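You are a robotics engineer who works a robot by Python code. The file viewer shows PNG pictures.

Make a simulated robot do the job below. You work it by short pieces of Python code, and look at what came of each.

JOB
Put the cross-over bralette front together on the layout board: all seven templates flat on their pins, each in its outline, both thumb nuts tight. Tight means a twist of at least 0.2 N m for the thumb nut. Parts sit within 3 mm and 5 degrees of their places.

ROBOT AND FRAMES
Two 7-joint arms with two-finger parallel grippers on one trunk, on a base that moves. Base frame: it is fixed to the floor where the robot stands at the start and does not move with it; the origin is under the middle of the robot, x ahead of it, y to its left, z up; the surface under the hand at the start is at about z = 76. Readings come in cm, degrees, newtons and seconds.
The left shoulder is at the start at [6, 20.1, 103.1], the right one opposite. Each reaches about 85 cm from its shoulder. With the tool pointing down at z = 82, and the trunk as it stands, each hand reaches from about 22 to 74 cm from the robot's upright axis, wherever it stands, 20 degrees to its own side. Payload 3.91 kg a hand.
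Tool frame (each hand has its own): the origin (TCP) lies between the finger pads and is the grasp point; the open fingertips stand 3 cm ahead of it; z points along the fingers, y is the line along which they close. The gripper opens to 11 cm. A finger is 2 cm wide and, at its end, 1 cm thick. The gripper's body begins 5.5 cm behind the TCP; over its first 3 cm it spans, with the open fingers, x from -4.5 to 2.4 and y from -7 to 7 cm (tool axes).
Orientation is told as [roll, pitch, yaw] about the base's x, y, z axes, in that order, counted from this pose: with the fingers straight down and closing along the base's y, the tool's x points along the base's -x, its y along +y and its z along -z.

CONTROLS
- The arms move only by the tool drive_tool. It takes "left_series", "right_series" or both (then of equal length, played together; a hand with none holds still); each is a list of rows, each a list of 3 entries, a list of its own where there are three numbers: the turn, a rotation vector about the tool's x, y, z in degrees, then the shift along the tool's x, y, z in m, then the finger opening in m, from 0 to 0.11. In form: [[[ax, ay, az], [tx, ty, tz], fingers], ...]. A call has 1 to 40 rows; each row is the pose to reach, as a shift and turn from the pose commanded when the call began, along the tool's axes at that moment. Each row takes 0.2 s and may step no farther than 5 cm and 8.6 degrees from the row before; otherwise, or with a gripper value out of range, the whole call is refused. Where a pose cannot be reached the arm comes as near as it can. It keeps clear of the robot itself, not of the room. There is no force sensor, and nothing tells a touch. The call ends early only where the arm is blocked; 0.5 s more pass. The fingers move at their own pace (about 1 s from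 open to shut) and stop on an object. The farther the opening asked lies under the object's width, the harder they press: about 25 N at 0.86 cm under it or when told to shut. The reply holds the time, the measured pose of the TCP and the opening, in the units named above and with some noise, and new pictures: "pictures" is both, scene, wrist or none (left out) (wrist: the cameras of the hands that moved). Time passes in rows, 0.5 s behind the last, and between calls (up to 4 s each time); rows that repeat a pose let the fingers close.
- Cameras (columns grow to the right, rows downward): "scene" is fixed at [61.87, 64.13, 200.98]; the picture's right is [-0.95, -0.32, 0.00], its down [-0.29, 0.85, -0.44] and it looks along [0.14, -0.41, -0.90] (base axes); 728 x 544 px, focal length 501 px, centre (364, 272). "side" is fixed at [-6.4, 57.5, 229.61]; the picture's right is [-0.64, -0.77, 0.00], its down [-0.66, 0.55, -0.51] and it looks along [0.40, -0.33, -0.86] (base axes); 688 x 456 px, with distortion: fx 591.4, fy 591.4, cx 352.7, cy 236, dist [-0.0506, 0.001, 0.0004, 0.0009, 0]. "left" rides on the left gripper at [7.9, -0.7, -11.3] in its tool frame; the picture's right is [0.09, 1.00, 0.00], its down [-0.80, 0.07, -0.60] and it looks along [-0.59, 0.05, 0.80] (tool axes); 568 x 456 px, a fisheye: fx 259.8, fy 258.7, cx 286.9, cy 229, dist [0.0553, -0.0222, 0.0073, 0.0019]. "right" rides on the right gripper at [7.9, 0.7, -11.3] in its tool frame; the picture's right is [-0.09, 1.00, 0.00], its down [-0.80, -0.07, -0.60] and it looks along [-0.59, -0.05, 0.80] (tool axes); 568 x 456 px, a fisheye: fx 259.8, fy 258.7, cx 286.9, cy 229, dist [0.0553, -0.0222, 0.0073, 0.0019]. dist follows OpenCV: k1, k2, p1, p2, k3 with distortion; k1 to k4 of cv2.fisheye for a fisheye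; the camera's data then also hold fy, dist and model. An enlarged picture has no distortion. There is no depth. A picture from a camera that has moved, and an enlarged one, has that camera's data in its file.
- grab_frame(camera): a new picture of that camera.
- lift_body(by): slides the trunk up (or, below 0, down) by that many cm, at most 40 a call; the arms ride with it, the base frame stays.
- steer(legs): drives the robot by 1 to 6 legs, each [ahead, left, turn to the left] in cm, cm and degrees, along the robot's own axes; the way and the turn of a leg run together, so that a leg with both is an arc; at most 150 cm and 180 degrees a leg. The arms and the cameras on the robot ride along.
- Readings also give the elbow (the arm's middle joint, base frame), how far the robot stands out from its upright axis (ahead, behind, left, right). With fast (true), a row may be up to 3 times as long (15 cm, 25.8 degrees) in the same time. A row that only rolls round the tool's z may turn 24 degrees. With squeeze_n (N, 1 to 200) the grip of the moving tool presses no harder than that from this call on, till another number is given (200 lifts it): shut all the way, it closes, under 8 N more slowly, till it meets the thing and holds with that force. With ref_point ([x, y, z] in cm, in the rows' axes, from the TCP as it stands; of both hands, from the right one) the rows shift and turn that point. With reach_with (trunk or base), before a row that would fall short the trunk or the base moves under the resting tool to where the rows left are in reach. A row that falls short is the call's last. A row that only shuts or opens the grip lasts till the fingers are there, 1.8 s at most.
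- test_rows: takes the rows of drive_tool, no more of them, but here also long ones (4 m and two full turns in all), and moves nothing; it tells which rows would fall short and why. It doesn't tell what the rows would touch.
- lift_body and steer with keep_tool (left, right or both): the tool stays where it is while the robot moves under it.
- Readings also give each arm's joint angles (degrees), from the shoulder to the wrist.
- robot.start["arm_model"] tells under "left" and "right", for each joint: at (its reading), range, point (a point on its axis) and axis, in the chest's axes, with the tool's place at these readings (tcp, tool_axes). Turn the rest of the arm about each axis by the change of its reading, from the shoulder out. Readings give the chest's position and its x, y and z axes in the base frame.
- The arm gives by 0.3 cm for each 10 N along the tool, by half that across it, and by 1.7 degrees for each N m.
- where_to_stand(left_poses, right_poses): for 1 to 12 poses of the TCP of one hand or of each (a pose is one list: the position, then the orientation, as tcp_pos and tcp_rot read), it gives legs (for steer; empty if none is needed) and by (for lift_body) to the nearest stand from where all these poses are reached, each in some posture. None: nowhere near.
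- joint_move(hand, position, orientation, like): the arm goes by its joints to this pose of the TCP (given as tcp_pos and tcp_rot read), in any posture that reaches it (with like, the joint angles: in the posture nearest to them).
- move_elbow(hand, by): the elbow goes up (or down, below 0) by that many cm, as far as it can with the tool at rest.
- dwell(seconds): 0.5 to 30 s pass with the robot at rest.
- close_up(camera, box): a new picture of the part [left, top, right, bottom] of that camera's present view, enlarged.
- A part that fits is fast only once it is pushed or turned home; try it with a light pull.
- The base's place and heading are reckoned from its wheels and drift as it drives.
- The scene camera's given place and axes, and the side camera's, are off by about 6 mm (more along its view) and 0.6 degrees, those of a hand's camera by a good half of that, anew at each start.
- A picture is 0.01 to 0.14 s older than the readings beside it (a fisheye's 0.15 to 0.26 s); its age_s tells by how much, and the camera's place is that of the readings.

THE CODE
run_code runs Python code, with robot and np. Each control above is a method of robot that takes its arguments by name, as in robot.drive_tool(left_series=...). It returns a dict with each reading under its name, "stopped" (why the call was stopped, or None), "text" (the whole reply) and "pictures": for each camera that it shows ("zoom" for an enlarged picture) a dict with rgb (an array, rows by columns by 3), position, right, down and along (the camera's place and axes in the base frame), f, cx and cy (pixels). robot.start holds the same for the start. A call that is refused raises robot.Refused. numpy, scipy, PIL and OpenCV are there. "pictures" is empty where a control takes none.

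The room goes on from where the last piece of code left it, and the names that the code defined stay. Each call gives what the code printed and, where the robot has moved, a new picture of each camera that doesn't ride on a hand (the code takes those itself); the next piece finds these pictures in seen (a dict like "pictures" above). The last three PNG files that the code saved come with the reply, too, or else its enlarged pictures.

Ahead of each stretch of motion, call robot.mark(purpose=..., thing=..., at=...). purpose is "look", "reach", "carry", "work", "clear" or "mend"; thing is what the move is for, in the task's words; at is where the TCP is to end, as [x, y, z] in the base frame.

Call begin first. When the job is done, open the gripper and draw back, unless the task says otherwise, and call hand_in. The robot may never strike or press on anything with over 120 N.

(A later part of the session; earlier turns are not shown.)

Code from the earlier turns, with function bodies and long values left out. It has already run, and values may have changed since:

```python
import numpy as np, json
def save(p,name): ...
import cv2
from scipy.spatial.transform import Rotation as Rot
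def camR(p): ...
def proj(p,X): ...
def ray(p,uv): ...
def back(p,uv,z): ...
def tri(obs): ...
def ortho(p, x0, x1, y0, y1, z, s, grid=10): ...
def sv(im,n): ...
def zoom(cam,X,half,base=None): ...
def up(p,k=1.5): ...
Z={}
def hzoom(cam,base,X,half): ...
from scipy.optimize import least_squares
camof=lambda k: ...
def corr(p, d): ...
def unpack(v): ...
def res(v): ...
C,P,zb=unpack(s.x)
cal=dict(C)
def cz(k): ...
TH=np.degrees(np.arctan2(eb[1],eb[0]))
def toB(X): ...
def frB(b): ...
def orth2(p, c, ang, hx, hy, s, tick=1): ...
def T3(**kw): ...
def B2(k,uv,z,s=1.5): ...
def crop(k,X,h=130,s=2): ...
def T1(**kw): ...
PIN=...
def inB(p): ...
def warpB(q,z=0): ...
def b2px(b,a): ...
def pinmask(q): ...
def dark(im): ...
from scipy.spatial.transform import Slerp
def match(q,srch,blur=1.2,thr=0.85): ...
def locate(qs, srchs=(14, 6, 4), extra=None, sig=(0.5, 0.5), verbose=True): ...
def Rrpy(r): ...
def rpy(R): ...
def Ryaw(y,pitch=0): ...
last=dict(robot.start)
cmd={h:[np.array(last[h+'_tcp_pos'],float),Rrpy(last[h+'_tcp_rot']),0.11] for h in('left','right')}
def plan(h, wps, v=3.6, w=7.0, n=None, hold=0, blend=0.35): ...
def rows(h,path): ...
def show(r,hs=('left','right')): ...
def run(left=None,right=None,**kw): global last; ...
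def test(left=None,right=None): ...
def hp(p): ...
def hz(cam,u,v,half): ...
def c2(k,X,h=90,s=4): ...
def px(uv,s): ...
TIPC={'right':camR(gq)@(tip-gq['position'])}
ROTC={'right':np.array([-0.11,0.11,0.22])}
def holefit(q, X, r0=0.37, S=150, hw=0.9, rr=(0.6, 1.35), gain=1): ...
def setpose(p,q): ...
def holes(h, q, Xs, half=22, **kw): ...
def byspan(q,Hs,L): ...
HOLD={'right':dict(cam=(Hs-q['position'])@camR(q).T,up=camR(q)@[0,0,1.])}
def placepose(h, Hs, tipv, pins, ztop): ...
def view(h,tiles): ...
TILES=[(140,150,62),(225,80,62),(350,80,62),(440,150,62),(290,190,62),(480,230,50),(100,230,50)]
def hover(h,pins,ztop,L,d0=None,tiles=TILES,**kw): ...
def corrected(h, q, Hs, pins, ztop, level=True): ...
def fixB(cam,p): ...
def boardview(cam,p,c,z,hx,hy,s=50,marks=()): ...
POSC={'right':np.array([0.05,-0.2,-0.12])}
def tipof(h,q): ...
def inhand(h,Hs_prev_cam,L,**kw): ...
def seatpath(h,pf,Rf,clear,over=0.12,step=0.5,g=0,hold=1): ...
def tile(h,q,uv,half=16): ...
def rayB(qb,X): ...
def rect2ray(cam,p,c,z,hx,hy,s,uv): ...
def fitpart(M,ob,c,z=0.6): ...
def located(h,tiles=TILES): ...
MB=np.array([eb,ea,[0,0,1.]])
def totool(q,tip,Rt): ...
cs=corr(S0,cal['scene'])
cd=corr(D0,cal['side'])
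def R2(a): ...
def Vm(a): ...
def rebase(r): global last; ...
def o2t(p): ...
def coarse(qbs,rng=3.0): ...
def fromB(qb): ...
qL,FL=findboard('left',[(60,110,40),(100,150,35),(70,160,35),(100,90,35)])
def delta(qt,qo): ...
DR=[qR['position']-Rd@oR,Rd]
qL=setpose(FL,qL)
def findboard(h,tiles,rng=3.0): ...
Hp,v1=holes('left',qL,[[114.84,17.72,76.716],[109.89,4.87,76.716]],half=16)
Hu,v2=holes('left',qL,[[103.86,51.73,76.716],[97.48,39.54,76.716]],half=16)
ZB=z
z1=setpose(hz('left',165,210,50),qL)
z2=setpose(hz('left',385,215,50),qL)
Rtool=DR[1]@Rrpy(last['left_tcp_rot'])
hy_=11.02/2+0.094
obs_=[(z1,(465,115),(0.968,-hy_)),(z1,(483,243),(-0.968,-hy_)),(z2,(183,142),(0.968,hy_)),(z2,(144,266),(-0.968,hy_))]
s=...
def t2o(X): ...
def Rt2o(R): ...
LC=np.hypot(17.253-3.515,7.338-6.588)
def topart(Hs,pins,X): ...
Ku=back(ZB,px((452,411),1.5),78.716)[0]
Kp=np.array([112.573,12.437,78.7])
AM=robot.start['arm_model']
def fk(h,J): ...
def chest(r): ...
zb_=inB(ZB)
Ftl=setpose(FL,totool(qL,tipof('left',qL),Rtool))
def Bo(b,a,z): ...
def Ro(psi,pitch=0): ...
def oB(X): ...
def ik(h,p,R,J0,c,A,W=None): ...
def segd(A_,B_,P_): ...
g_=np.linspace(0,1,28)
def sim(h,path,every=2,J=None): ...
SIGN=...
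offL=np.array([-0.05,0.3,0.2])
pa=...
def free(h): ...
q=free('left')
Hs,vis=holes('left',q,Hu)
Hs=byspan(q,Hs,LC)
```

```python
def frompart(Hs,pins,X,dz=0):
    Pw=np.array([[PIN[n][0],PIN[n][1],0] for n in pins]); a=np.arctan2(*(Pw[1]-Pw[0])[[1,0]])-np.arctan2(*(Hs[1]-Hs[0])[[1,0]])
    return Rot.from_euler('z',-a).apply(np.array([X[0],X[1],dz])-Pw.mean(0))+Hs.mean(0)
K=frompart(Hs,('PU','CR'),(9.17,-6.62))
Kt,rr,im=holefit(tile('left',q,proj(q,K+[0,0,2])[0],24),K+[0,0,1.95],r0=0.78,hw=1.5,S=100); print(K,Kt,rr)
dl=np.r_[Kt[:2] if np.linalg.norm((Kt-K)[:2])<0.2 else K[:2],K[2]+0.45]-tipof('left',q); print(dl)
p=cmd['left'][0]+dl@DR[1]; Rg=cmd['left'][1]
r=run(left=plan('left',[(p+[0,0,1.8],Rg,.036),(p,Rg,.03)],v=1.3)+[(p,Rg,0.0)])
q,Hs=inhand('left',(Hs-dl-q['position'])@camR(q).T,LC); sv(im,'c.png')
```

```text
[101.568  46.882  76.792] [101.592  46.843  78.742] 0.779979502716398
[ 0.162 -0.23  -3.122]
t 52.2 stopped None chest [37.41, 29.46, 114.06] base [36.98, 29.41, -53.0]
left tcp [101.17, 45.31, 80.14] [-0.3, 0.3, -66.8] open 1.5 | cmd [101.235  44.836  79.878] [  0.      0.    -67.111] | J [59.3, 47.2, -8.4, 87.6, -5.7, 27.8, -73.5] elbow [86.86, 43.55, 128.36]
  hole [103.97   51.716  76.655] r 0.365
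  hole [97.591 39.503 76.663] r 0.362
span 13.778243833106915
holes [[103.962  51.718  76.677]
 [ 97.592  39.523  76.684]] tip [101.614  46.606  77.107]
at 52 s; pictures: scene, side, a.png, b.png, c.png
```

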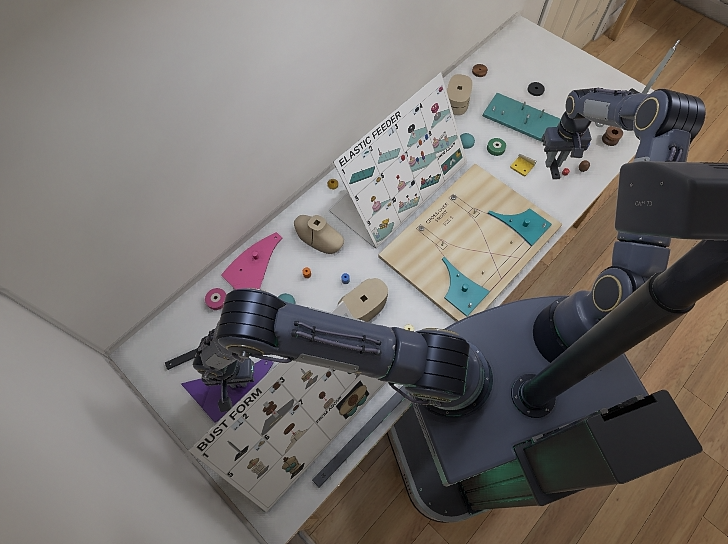

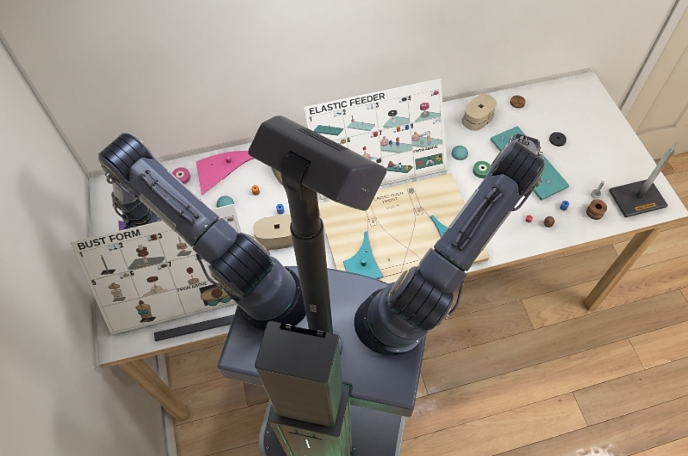

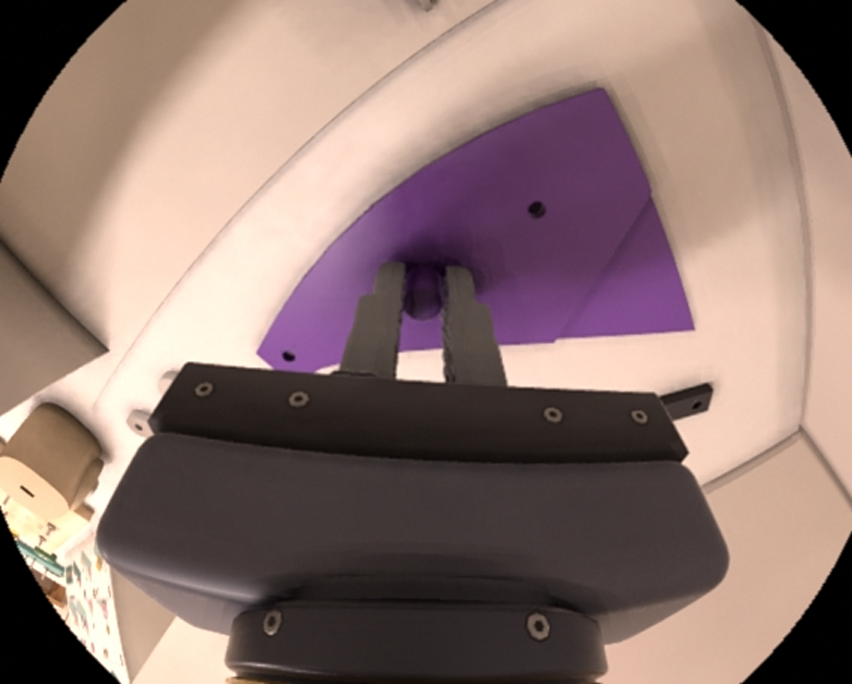

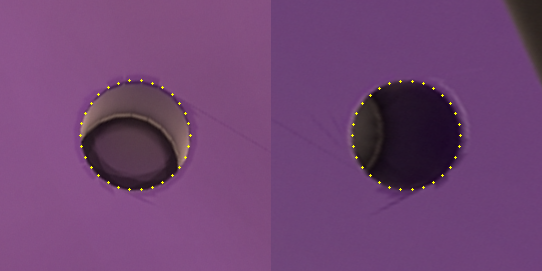

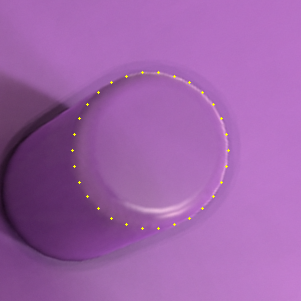

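```python
def located(h,tiles=TILES,rng=None):
    F,zs=view(h,tiles); G=o2t(corr(F,np.r_[POSC[h],ROTC[h]])); Fb=inB(G)
    if rng: Fb=setpose(Fb,coarse([setpose(z,Fb) for z in zs],rng))
    d,M=locate([Fb]+[setpose(z,Fb) for z in zs]); q=fromB(corr(Fb,d)); dp,dr=delta(q,G); print(' vs readings',dp,dr); return q
def hover(h,pins,ztop,L,tiles=TILES,rng=None,**kw):
    q=located(h,tiles,rng)
    Xs=q['position']+HOLD[h]['cam']@camR(q); Hs,vis=holes(h,q,Xs,**kw)
    print('moved in hand',(Hs-Xs).round(3).tolist(),'span',np.linalg.norm(Hs[0]-Hs[1]),L)
    tipv=tipof(h,q); sh,a=placepose(h,Hs,tipv,pins,ztop); upv=HOLD[h]['up']@camR(q)
    print('holes off pins',(toB(Hs)-np.array([[PIN[n][0],PIN[n][1],ztop] for n in pins])).round(3).tolist(),'tilt',np.degrees(upv[:2]),'turn',round(a,2),'tcp-cmd',t2o(tipv)-3*cmd[h][1][:,2]-cmd[h][0])
    sv(up(q),'a.png'); sv(vis,'b.png'); return q,Hs,sh,a
def corrected(h,q,Hs,pins,ztop,level=True):
    upv=HOLD[h]['up']@camR(q); ax=np.cross(upv,[0,0,1.]); Rl=Rot.from_rotvec(ax if level else 0*ax).as_matrix()
    tcp=tipof(h,q)-3*(DR[1]@cmd[h][1][:,2]); H2_=tcp+(Hs-tcp)@Rl.T; sh,a=placepose(h,H2_,tcp,pins,ztop)
    return cmd[h][0]+sh@DR[1],DR[1].T@Rot.from_euler('z',a,degrees=True).as_matrix()@Rl@DR[1]@cmd[h][1]
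pf,Rf=corrected('left',q,Hs,('PU','CR'),0.6,level=False); print(oB(pf),rpy(Rf))
p0,R0c,_=cmd['left']
pa=plan('left',[(Bo(30.2,72,84),R0c,0),(Bo(33,68,90),R0c,0),(Bo(32,45,90.5),Ro(-25),0),(Bo(20,15,89),Ro(25),0),(pf+[0,0,6],Rf,0),(pf+[0,0,2.6],Rf,0)],v=3.6)
pa=pa[:-1]+[(pa[-2][0]*.25+pa[-1][0]*.75,Rf,0),pa[-1],pa[-1]]
sim('left',pa,3); test(left=pa)
```

```text
[ 9.512 -7.013 81.913] [ 0.     0.    22.912]
0 [29.7 71.9 80.7] J [ 58.  46.  -9.  88.  -6.  28. -73.] e0.00 elb [ 17.  64. 129.] up 22.8 fore 10.5 wrist 12.2 hand 4.4
3 [32.5 68.7 88.9] J [ 49.  36. -11.  90.  -7.  37. -67.] e0.00 elb [ 15.  61. 134.] up 25.2 fore 16.3 wrist 14.9 hand 5.7
6 [32.6 58.8 90.2] J [ 33.  34. -16. 100.  -9.  33. -46.] e0.00 elb [ 16.  56. 137.] up 25.7 fore 17.1 wrist 15.0 hand 5.0
9 [32.1 48.2 90.4] J [ 14.  36. -22. 105.  -9.  30. -24.] e0.00 elb [ 17.  49. 138.] up 25.8 fore 16.9 wrist 14.5 hand 4.0
12 [29.3 38.2 90.2] J [ -5.  41. -28. 110.  -3.  27.   1.] e0.00 elb [ 16.  42. 139.] up 26.1 fore 16.0 wrist 13.7 hand 3.0
15 [25.4 28.4 89.7] J [-23.  49. -31. 110.   7.  26.  25.] e0.00 elb [ 13.  34. 138.] up 26.6 fore 20.1 wrist 14.4 hand 12.5
18 [21.4 18.6 89.2] J [-38.  58. -33. 105.  18.  29.  48.] e0.00 elb [  8.  26. 137.] up 27.1 fore 25.3 wrist 14.9 hand 13.4
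21 [17.1  9.  88.7] J [-50.  68. -35.  94.  25.  37.  69.] e0.00 elb [  2.  20. 134.] up 27.3 fore 28.7 wrist 18.4 hand 16.5
24 [12.6 -0.6 88.2] J [-58.  79. -36.  77.  30.  47.  89.] e0.00 elb [ -3.  16. 130.] up 27.3 fore 32.4 wrist 22.0 hand 19.5
27 [ 9.5 -7.  85.4] J [-59.  89. -37.  61.  32.  54. 104.] e0.00 elb [ -5.  14. 124.] up 27.3 fore 33.6 wrist 23.4 hand 20.4
30 [ 9.5 -7.  84.5] J [-59.  90. -37.  60.  32.  53. 104.] e0.00 elb [ -4.  14. 124.] up 27.3 fore 33.2 wrist 23.1 hand 20.0
31 every row is in reach
at 52 s; pictures: scene, side
```

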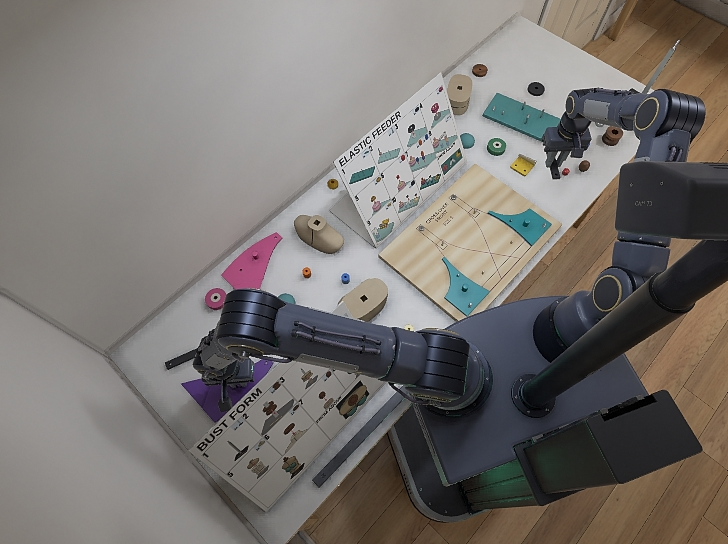

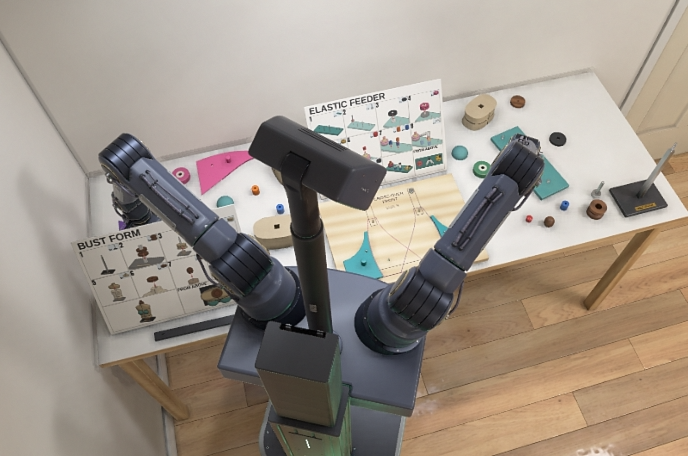

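```python
robot.mark(purpose='carry',thing='purple cup template',at=pf.tolist())
def easeend(pa,k=1):
    a_,b_=pa[-2],pa[-1]; return pa[:-1]+[(a_[0]*.25+b_[0]*.75,b_[1],b_[2])]+[b_]*(1+k)
pa=easeend(plan('left',[(Bo(30.2,72,84),R0c,0),(Bo(34.5,68,90),R0c,0),(Bo(35,41,90.5),Ro(-27),0),(Bo(19,14,89),Ro(27),0),(pf+[0,0,6],Rf,0),(pf+[0,0,2.6],Rf,0)],v=3.6))
sim('left',pa[8:16],1)
r=run(left=pa)
TL_=[(110,130,55),(200,70,55),(330,60,55),(450,110,55),(480,210,50),(90,210,50)]
q,Hs,sh,a=hover('left',('PU','CR'),0.6,LC,tiles=TL_,rng=1.5)
```

```text
0 [34.8 52.7 90.3] J [ 21.  38. -21.  98.  -6.  34. -38.] e0.00 elb [ 17.  51. 137.] up 25.3 fore 18.9 wrist 17.2 hand 7.1
1 [34.8 49.2 90.3] J [ 16.  39. -22.  99.  -6.  34. -32.] e0.00 elb [ 18.  49. 137.] up 25.3 fore 19.0 wrist 17.2 hand 7.0
2 [34.9 45.8 90.4] J [ 10.  40. -24.  99.  -5.  34. -25.] e0.00 elb [ 18.  47. 137.] up 25.3 fore 19.1 wrist 17.3 hand 6.9
3 [35.  42.3 90.5] J [  5.  42. -24.  99.  -4.  34. -19.] e0.00 elb [ 18.  45. 137.] up 25.3 fore 19.4 wrist 17.6 hand 6.9
4 [33.9 39.1 90.4] J [ -0.  43. -26. 100.  -3.  33. -12.] e0.00 elb [ 17.  42. 137.] up 25.5 fore 19.3 wrist 17.4 hand 6.9
5 [32.1 36.1 90.2] J [ -6.  45. -28. 103.  -0.  31.  -3.] e0.00 elb [ 17.  40. 137.] up 25.7 fore 19.0 wrist 17.2 hand 6.3
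6 [30.3 33.1 90.1] J [-12.  47. -30. 105.   3.  30.   5.] e0.00 elb [ 16.  38. 138.] up 26.0 fore 19.4 wrist 15.2 hand 8.4
7 [28.6 30.1 89.9] J [-18.  49. -31. 106.   6.  29.  14.] e0.00 elb [ 14.  35. 138.] up 26.2 fore 20.3 wrist 13.6 hand 11.0
t 59.6 stopped None chest [37.36, 29.22, 114.08] base [36.98, 29.41, -53.0]
left tcp [49.79, -17.66, 84.83] [-0.2, -0.1, 23.0] open 1.49 | cmd [ 49.606 -18.07   84.513] [ 0.     0.    22.912] | J [-58.7, 88.4, -35.1, 62.7, 29.8, 51.2, 104.8] elbow [45.96, 6.8, 124.63]
coarse (np.float32(7.781236), np.float64(0.5), np.float64(-0.2), np.float64(0.0))
locate n 12 inl 12 mad 0.0068 d [ 0.049  0.132  0.164 -0.049  0.193 -0.329] sd [0.151 0.203 0.24  0.467 0.474 0.451]
 vs readings [ 0.254  0.146 -0.053] [-0.013 -0.062 -0.12 ]
  hole [ 46.167 -14.774  81.453] r 0.359
  hole [ 58.317 -21.205  81.543] r 0.365
moved in hand [[-0.001, 0.006, 0.0], [-0.014, 0.006, 0.0]] span 13.747328599237067 13.758457180948742
holes off pins [[0.583, 0.032, 2.737], [0.567, -0.047, 2.827]] tilt [-0.418 -0.056] turn 0.33 tcp-cmd [0.362 0.272 0.404]
at 60 s; pictures: scene, side, a.png, b.png
```

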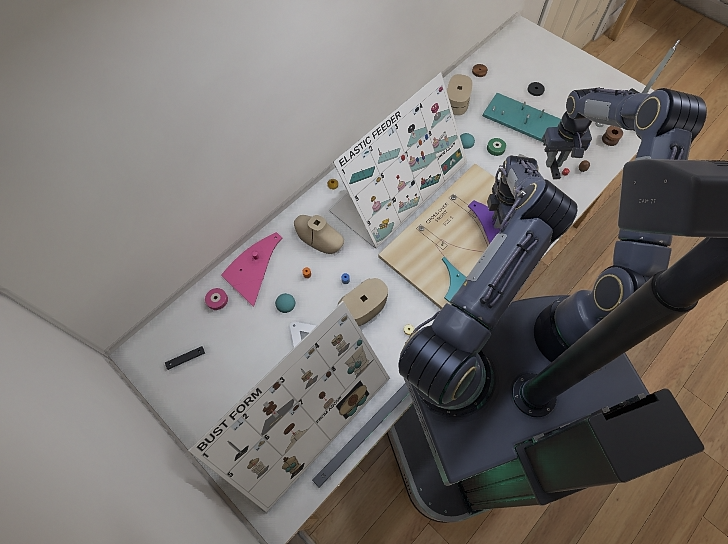

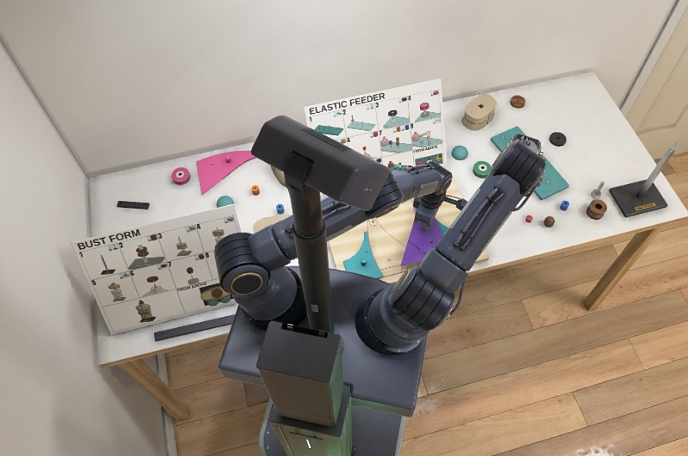

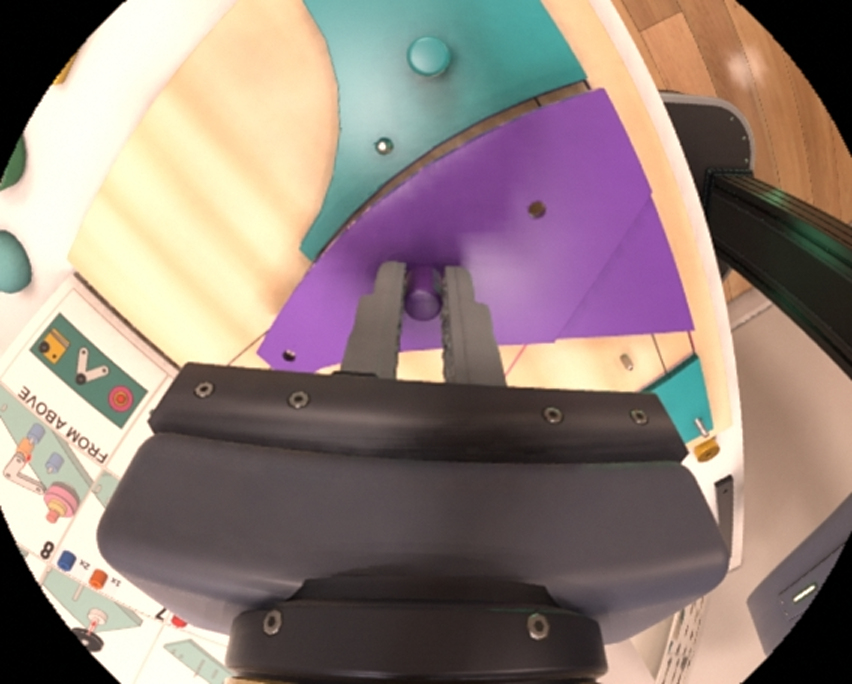

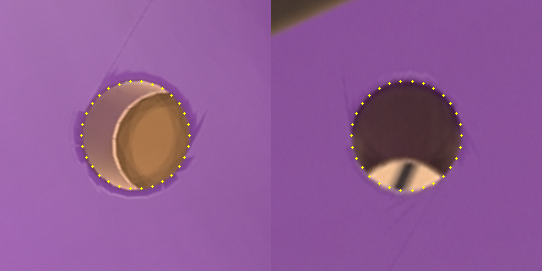

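```python
def pinrays(h,q,names,half=14):
    out=[];vis=[]
    for n in names:
        X=frB(np.array(PIN[n])); u,v=proj(q,X)[0]; z=setpose(hz(h,u,v,half),q)
        Y,rr,im=holefit(z,X,r0=0.215 if n[0]=='S' else 0.135,S=250,hw=0.55); d_=Y-q['position']
        out.append((np.array(PIN[n],float),camR(q)@d_/np.linalg.norm(d_))); vis.append(im); print('  pin',n,(toB(Y)-PIN[n]).round(3),round(rr,3))
    return out,np.hstack(vis)
PR,vis=pinrays('left',q,['WR','PK','SL']); sv(vis,'a.png')
Z['t']=zoom('scene',frB([12,-6,3]),61);Z['t2']=zoom('side',frB([8,-3,3]),57)
mkU=[(-1.27,-9.41),(18.655,-8.56),(18.655,-6.04),(-1.24,-4.555),(5.93,-0.08),(-1.28,4.34),(17.253,-7.338),(3.515,-6.588)]
sv(np.hstack([boardview('scene',Z['t'],(9,-3),3.35,12,9,40,mkU),boardview('side',Z['t2'],(9,-3),3.35,12,9,40,mkU)]),'b.png')
```

```text
pin WR [ 0.009 -0.013 -0.   ] 0.14
  pin PK [-0.003  0.16  -0.   ] 0.132
  pin SL [0.046 0.09  0.   ] 0.199
at 60 s; pictures: a.png, b.png
```

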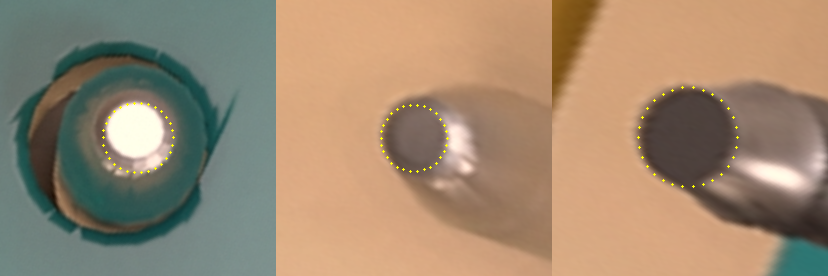

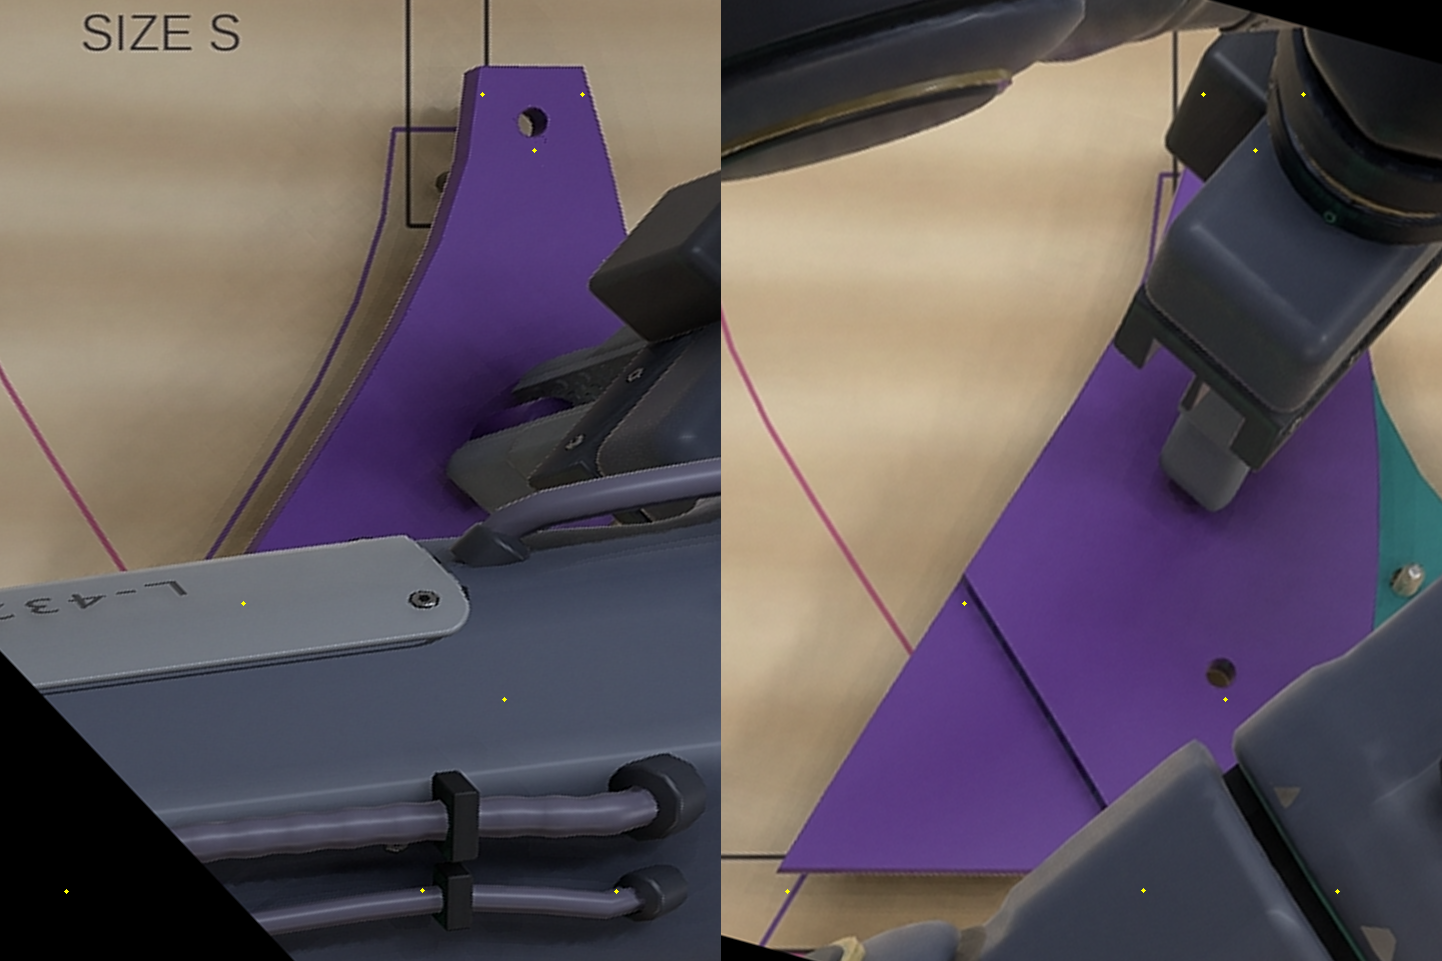

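```python
def fixhole(cam,Xw,name=''):
    z=zoom(cam,Xw,61 if cam=='scene' else 57); qf=corr(z,cal[cam]); Y,rr,im=holefit(qf,Xw); print('  ',cam,name,(toB(Y)-toB(Xw)).round(3),round(rr,3))
    d_=Y-qf['position']; return (np.array(qf['position']),d_/np.linalg.norm(d_)),im
def fuse(h,q,Hs,pinnames=(),fixed=(),tiles=TILES,lines=True,sr=0.12):
    # refine the hand camera's pose from outlines, pin tops and the fixed cameras' view of the held holes
    Hc=(Hs-q['position'])@camR(q).T; G=free(h); vis=[]
    PR=[]
    if pinnames: PR,v=pinrays(h,q,pinnames); vis.append(cv2.resize(v,(271*len(pinnames),271)))
    FX=[]
    for cam,i in fixed: rr,im=fixhole(cam,Hs[i],i); FX.append((i,rr)); vis.append(im)
    M=[]
    if lines:
        F,zs=view(h,tiles); qb=inB(q)
        for z in [F]+zs: M+=match(setpose(z,qb),6)
    def rs(dd):
        c=corr(q,dd); cb=inB(c); r=[]
        for X,v in PR: r+=list(np.cross(X-cb['position'],v@camR(cb))/0.02)
        for i,(o,d_) in FX: r+=list(np.cross(c['position']+Hc[i]@camR(c)-o,d_)/0.025)
        if M:
            w=np.array([m[1] for m in M])@camR(cb); X=cb['position']-w*(cb['position'][2]/w[:,2])[:,None]
            r+=list(np.sum((X-np.array([m[0] for m in M]))*np.array([m[2] for m in M]),1)/0.025)
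        dp,dr=delta(c,G); return np.r_[r,dp/0.4,dr/sr]
    s=least_squares(rs,np.zeros(6),loss='soft_l1'); c=corr(q,s.x); H2_=c['position']+Hc@camR(c)
    print(' fuse lines',len(M),'res',s.fun[:3*len(PR)+3*len(FX)].round(1),'vs readings',delta(c,G))
    if vis: sv(np.hstack(vis),'c.png')
    return c,H2_
def report(h,q,Hs,pins,ztop):
    upv=HOLD[h]['up']@camR(q); print('=> holes off pins',(toB(Hs)-np.array([[PIN[n][0],PIN[n][1],ztop] for n in pins])).round(3).tolist(),'tilt',np.degrees(upv[:2]),'tcp-cmd',t2o(tipof(h,q))-3*cmd[h][1][:,2]-cmd[h][0])
q,Hs=fuse('left',q,Hs,['WR','PK','SL'],[('side',0),('scene',1)],TL_); report('left',q,Hs,('PU','CR'),0.6)
```

```text
pin WR [ 0.009 -0.013 -0.   ] 0.14
  pin PK [-0.005  0.157 -0.   ] 0.132
  pin SL [0.046 0.09  0.   ] 0.199
   side 0 [0.094 0.062 0.   ] 0.364
   scene 1 [0.12 0.13 0.  ] 0.364
 fuse lines 12 res [-0.3 -2.  -0.1  2.9  0.2  0.  -0.4 -0.7 -1.2  0.1 -3.5  1.8 -0.5 -3.7  2.6] vs readings (array([ 0.33 ,  0.109, -0.118]), array([0.047, 0.053, 0.034]))
=> holes off pins [[0.617, 0.03, 2.675], [0.604, -0.012, 2.734]] tilt [-0.303 -0.117] tcp-cmd [0.4   0.269 0.329]
at 60 s; pictures: c.png
```

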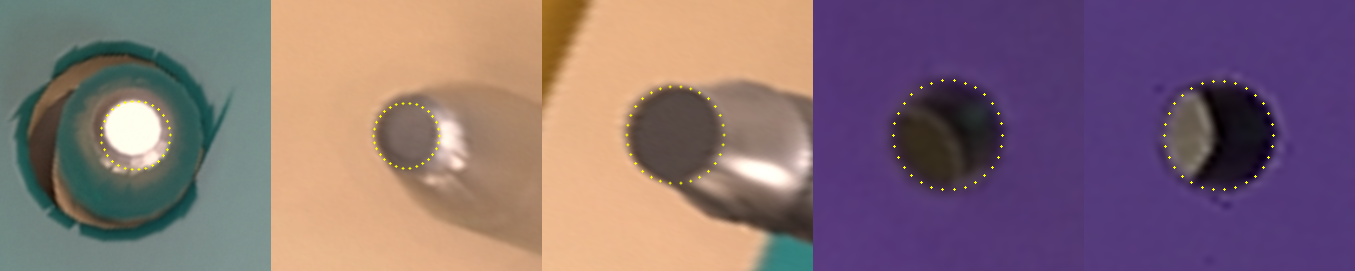

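```python
def pinrays(h,q,names,half=14):
    out=[];vis=[]
    for n in names:
        X=frB(np.array(PIN[n])); u,v=proj(q,X)[0]; z=setpose(hz(h,u,v,half),q)
        Y,rr,im=holefit(z,X,r0=0.2 if n[0]=='S' else 0.118,S=250,hw=0.55,rr=(0.75,1.2)); d_=Y-q['position']
        out.append((np.array(PIN[n],float),camR(q)@d_/np.linalg.norm(d_))); vis.append(im); print('  pin',n,(toB(Y)-PIN[n]).round(3),round(rr,3))
    return out,np.hstack(vis)
def nudge(h,pt,Rt,n=3,hold=2):
    p0,R0_,g=cmd[h]; sl=Slerp([0,1],Rot.from_matrix([R0_,Rt])); ts=[1-(1-(i+1)/n)**1.7 for i in range(n)]+[1]*hold
    return [(p0+(pt-p0)*t,sl(t).as_matrix(),g) for t in ts]
pf,Rf=corrected('left',q,Hs,('PU','CR'),0.6); pf=pf+np.array([-.04,-.04,0])@MB@DR[1]
r=run(left=nudge('left',pf+[0,0,2.1],Rf))
def rough(h,dp=np.zeros(3)):
    q=free(h); q['position']=q['position']+dp; return q
def measure(h,pins,ztop,L,pinnames=(),fixed=(),tiles=TILES,dp=np.zeros(3),lines=True,**kw):
    q=rough(h,dp); Xs=q['position']+HOLD[h]['cam']@camR(q); Hs,vis=holes(h,q,Xs,**kw)
    print('moved in hand',(Hs-Xs).round(3).tolist(),'span',round(np.linalg.norm(Hs[0]-Hs[1]),3),round(L,3)); sv(up(q),'a.png'); sv(vis,'b.png')
    q,Hs=fuse(h,q,Hs,pinnames,fixed,tiles,lines); report(h,q,Hs,pins,ztop); return q,Hs
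q,Hs=measure('left',('PU','CR'),0.6,LC,['WR','PK','SL'],[('side',0),('scene',1)],TL_,dp=np.array([.33,.11,-.12]))
```

```text
t 60.6 stopped None chest [37.35, 29.22, 114.08] base [36.98, 29.41, -53.0]
left tcp [48.97, -17.55, 84.21] [-0.2, 0.4, 23.6] open 1.49 | cmd [ 49.012 -17.834  83.912] [ 0.014  0.324 23.092] | J [-59.1, 88.9, -34.5, 63.3, 30.3, 50.1, 105.3] elbow [45.84, 6.53, 124.54]
  hole [ 45.55  -14.601  80.768] r 0.36
  hole [ 57.778 -20.886  80.754] r 0.363
moved in hand [[-0.002, 0.006, 0.0], [-0.013, 0.005, 0.0]] span 13.749 13.758
  pin WR [-0.018 -0.084 -0.   ] 0.114
  pin PK [-0.023 -0.09  -0.   ] 0.123
  pin SL [-0.023 -0.209  0.   ] 0.193
   side 0 [0.029 0.075 0.   ] 0.361
   scene 1 [0.034 0.066 0.   ] 0.362
 fuse lines 15 res [ 0.3 -0.6  0.   1.2 -0.7 -0.8 -0.9 -0.4 -0.4 -0.5  0.3 -0.3  0.1  0.1 -0.1] vs readings (array([ 0.353,  0.168, -0.128]), array([ 0.053, -0.147, -0.044]))
=> holes off pins [[-0.019, 0.027, 2.054], [-0.024, 0.102, 2.065]] tilt [-0.063 -0.089] tcp-cmd [0.455 0.349 0.289]
at 61 s; pictures: scene, side, a.png, b.png, c.png
```

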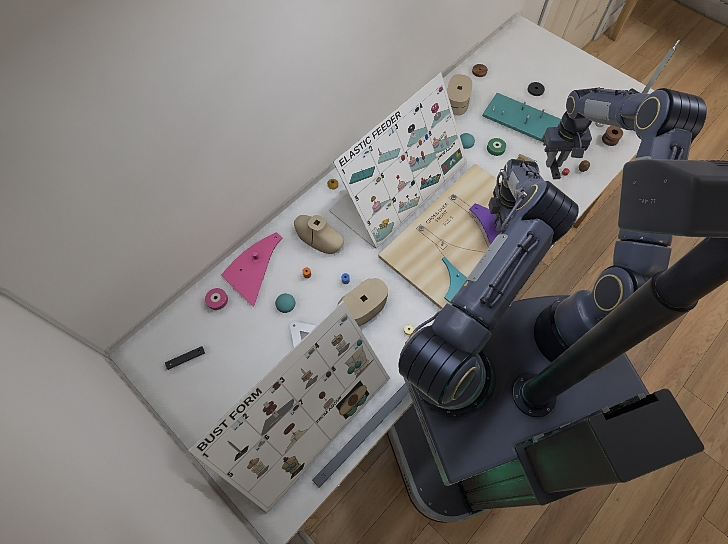

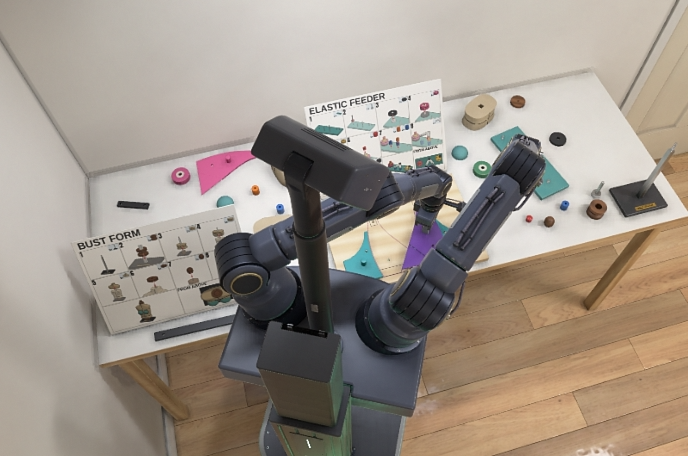

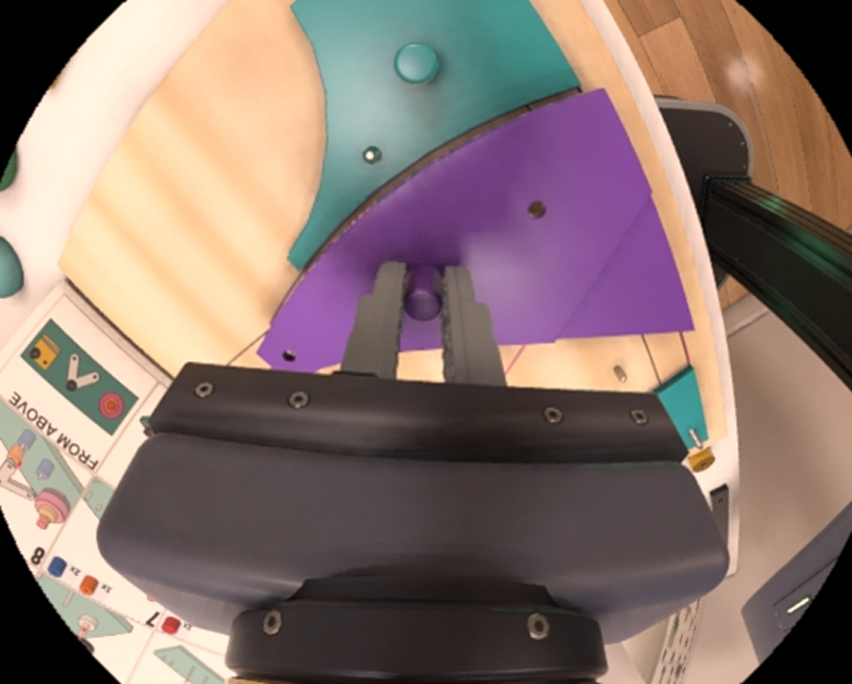

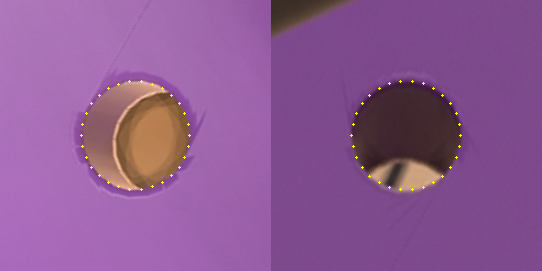

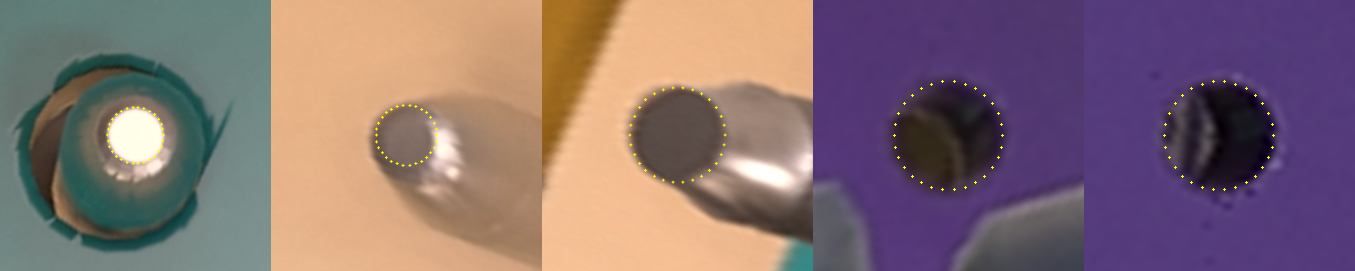

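```python
def downto(h,pf,Rf,z1,step=0.25,hold=1):
    z0=cmd[h][0][2]-pf[2]; n=max(2,int(np.ceil((z0-z1)/step))); zs=[z0-0.08]+list(np.linspace(z0-0.08,z1,n+1)[1:])+[z1]*hold
    return [(pf+[0,0,z],Rf,cmd[h][2]) for z in zs]
pf,Rf=corrected('left',q,Hs,('PU','CR'),0.6,level=False)
r=run(left=downto('left',pf,Rf,0.72))
q,Hs=measure('left',('PU','CR'),0.6,LC,['WR','PK'],[],TL_,dp=np.array([.35,.17,-.12]))
```

```text
t 62.5 stopped None chest [37.36, 29.22, 114.08] base [36.98, 29.41, -53.0]
left tcp [49.21, -17.58, 82.86] [-0.1, 0.3, 23.1] open 1.49 | cmd [ 49.009 -17.896  82.573] [ 0.014  0.324 22.781] | J [-58.3, 90.6, -34.1, 62.2, 30.3, 49.3, 105.0] elbow [45.96, 6.47, 123.59]
  hole [ 45.565 -14.535  79.309] r 0.363
  hole [ 57.762 -20.914  79.299] r 0.367
moved in hand [[-0.002, 0.005, 0.0], [0.009, 0.014, 0.0]] span 13.764 13.758
  pin WR [-0.025  0.013 -0.   ] 0.113
  pin PK [-0.185 -0.381 -0.   ] 0.118
 fuse lines 19 res [ 0.4 -1.9  0.  -0.5  3.9  4.9] vs readings (array([0.342, 0.151, 0.148]), array([ 0.069, -0.02 , -0.239]))
=> holes off pins [[-0.039, 0.003, 0.869], [-0.038, -0.068, 0.855]] tilt [ 0.043 -0.112] tcp-cmd [0.402 0.339 0.434]
at 63 s; pictures: scene, side, a.png, b.png, c.png
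```

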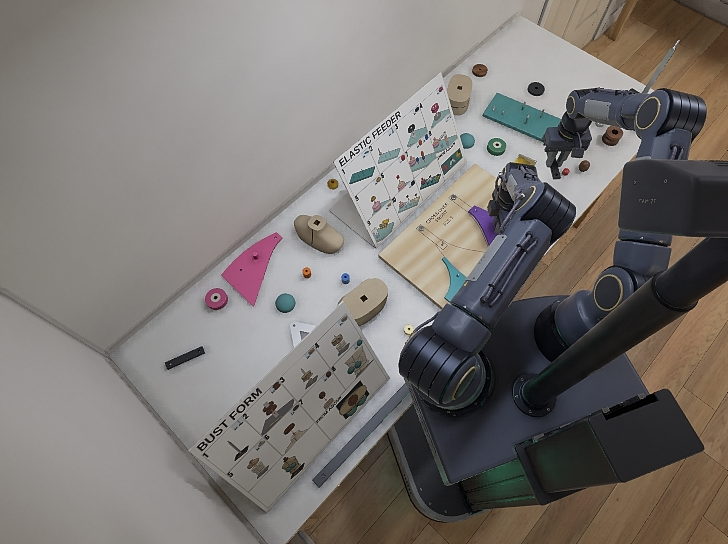

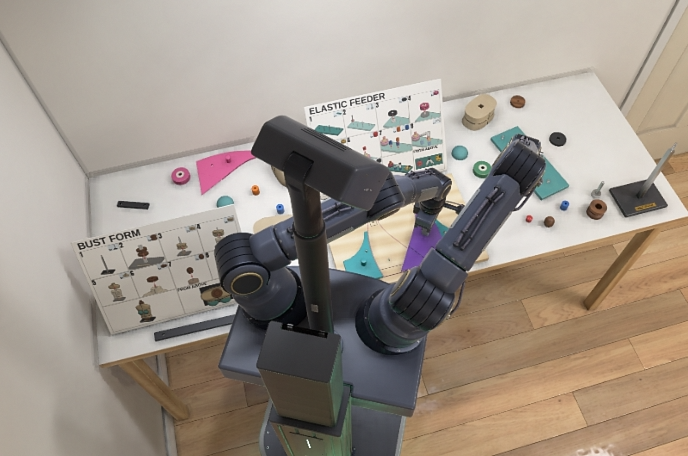

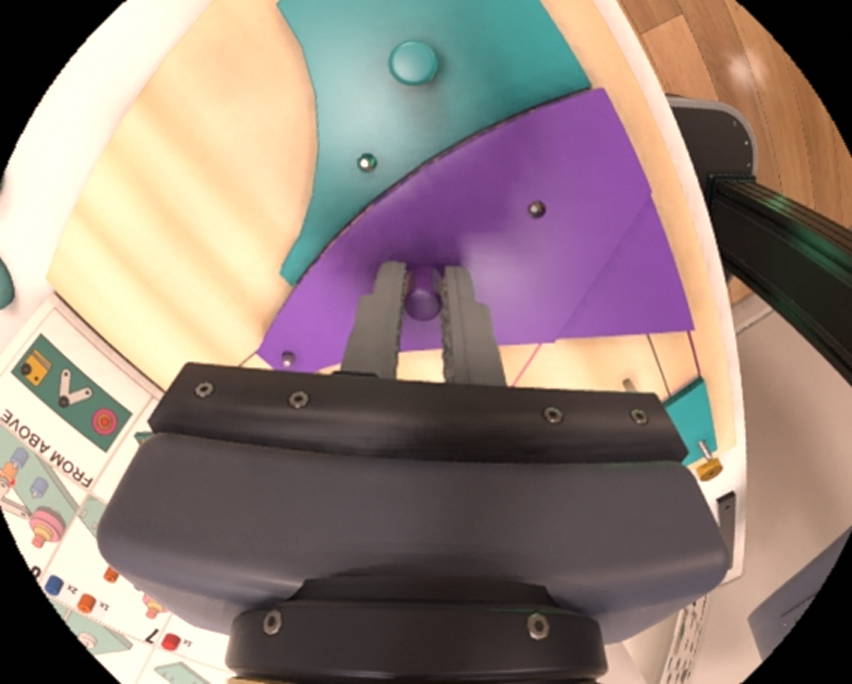

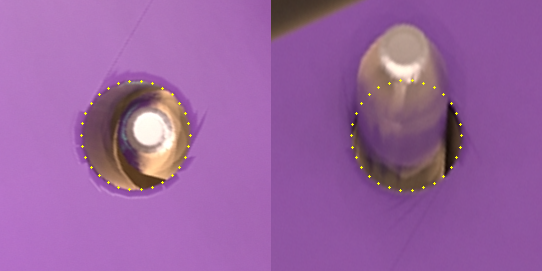

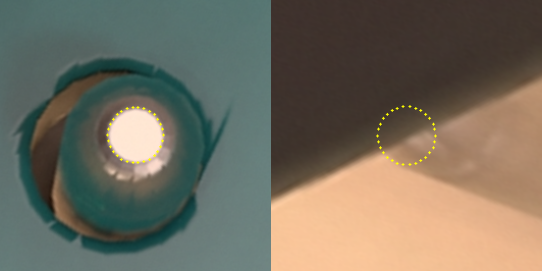

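```python
pf2=pf+np.array([0.03,0.03,0])@MB@DR[1]
r=run(left=downto('left',pf2,Rot.from_euler('z',0.15,degrees=True).as_matrix()@Rf,-0.12,step=0.3))
Z['t']=zoom('scene',frB([12,-6,1]),61);Z['t2']=zoom('side',frB([8,-3,1]),57)
sv(np.hstack([boardview('scene',Z['t'],(9,-3),.6,12,9,40,mkU),boardview('side',Z['t2'],(9,-3),.6,12,9,40,mkU)]),'b.png')
sv(up(free('left')),'a.png')
```

```text
t 63.6 stopped None chest [37.35, 29.23, 114.09] base [36.98, 29.41, -53.0]
left tcp [49.22, -17.56, 82.08] [-0.1, 0.3, 23.1] open 1.49 | cmd [ 49.048 -17.882  81.733] [ 0.014  0.324 22.931] | J [-57.9, 91.4, -33.9, 61.7, 30.4, 48.7, 104.9] elbow [46.16, 6.35, 122.92]
at 64 s; pictures: scene, side, b.png, a.png
```

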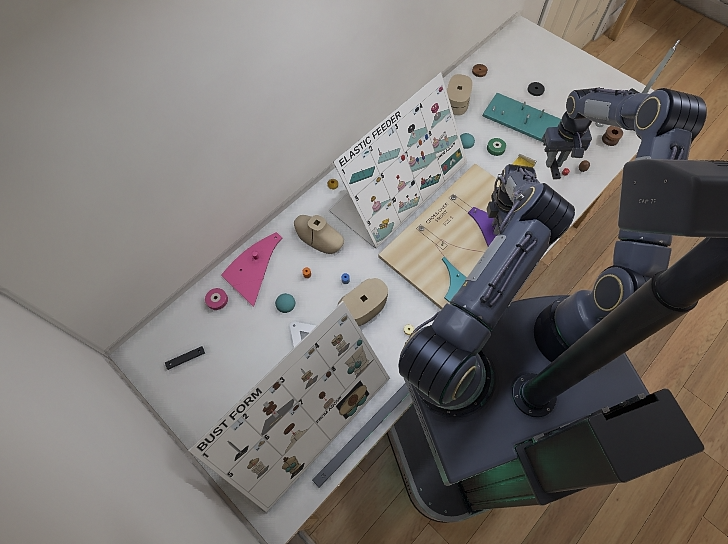

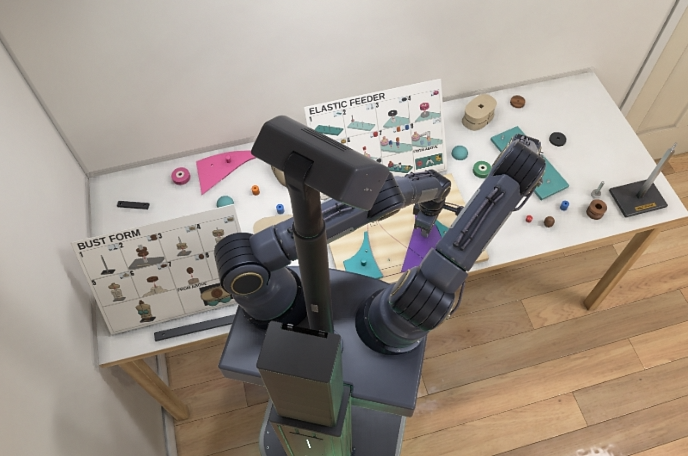

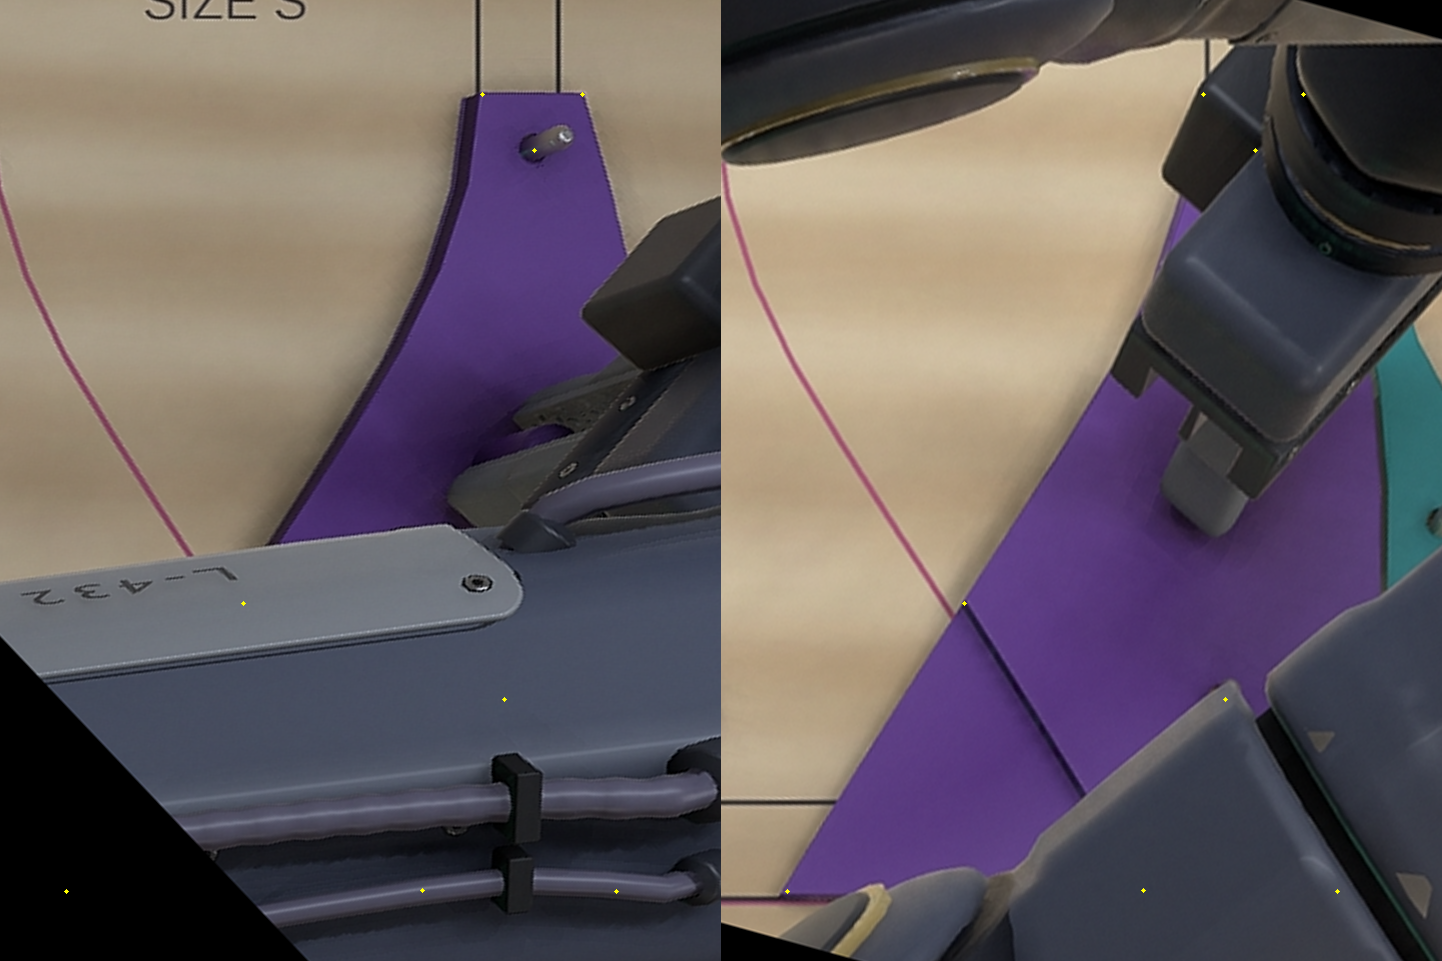

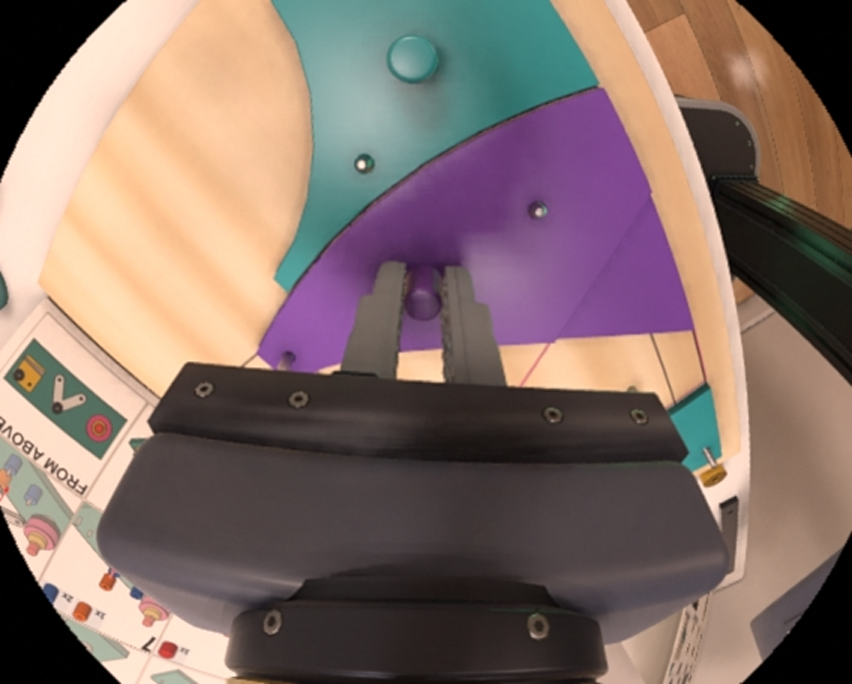

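```python
def az(q,uv):
    qb=inB(q); v_=ray(qb,uv)[0]; return qb['position'][:2],v_[:2]/np.linalg.norm(v_[:2])
zs_=robot.close_up(camera='scene',box=[20,270,180,390])['pictures']['zoom']; save(zs_,'a.png'); zsq=corr(zs_,cal['scene'])
A_=np.zeros((2,2)); b_=np.zeros(2)
for o,d_ in [az(ZB,px((852,845),1.5)),az(ZB,px((790,818),1.5)),az(cz('s2_d'),(12,0)),az(cz('s2_d'),(50,48))]:
    M_=np.eye(2)-np.outer(d_,d_); A_+=M_; b_+=M_@o; print(o,d_)
print('wall corner',np.linalg.solve(A_,b_))
print('table back edge',toB(back(ZB,[px((745,797),1.5),px((570,852),1.5)],76.116)),toB(back(z2,[(0,283),(568,78)],76.116)),toB(back(cz('pink_s'),[(0,422),(510,0)],76.116)),toB(back(cz('pink_d'),[(0,198),(688,56)],76.116)))
Kp=frompart(Hp,('PK','CL'),(9.17,6.62)); print(toB(Kp))
print('shoulder piece top',T1(pink_d=(688,170),pink_s=(728,60)), toB(tri([(cs,(316,222)),(cd,(279,155))])[0]), 'torso',toB(tri([(cs,(364,298)),(cd,(277,224))])[0]))
```

```text
[24.021 51.941] [0.673 0.739]
[24.021 51.941] [0.674 0.739]
[-73.381  37.486] [0.927 0.376]
[-73.381  37.486] [0.927 0.374]
wall corner [60.052 91.453]
table back edge [[59.965 91.346 -2.   ]
 [59.745 79.634 -2.   ]] [[59.557 50.102 -2.   ]
 [58.658 76.393 -2.   ]] [[59.586 64.198 -2.   ]
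 [59.579 32.519 -2.   ]] [[59.859 65.377 -2.   ]
 [59.663 26.634 -2.   ]]
[53.39  45.815 -1.4  ]
shoulder piece top (array([99.93 , -0.254, 81.136]), array([47.042, 28.901,  3.021]), array([0.44, 0.44])) [44.402 29.669  7.653] torso [20.711 35.669  5.339]
at 64 s; pictures: a.png
```

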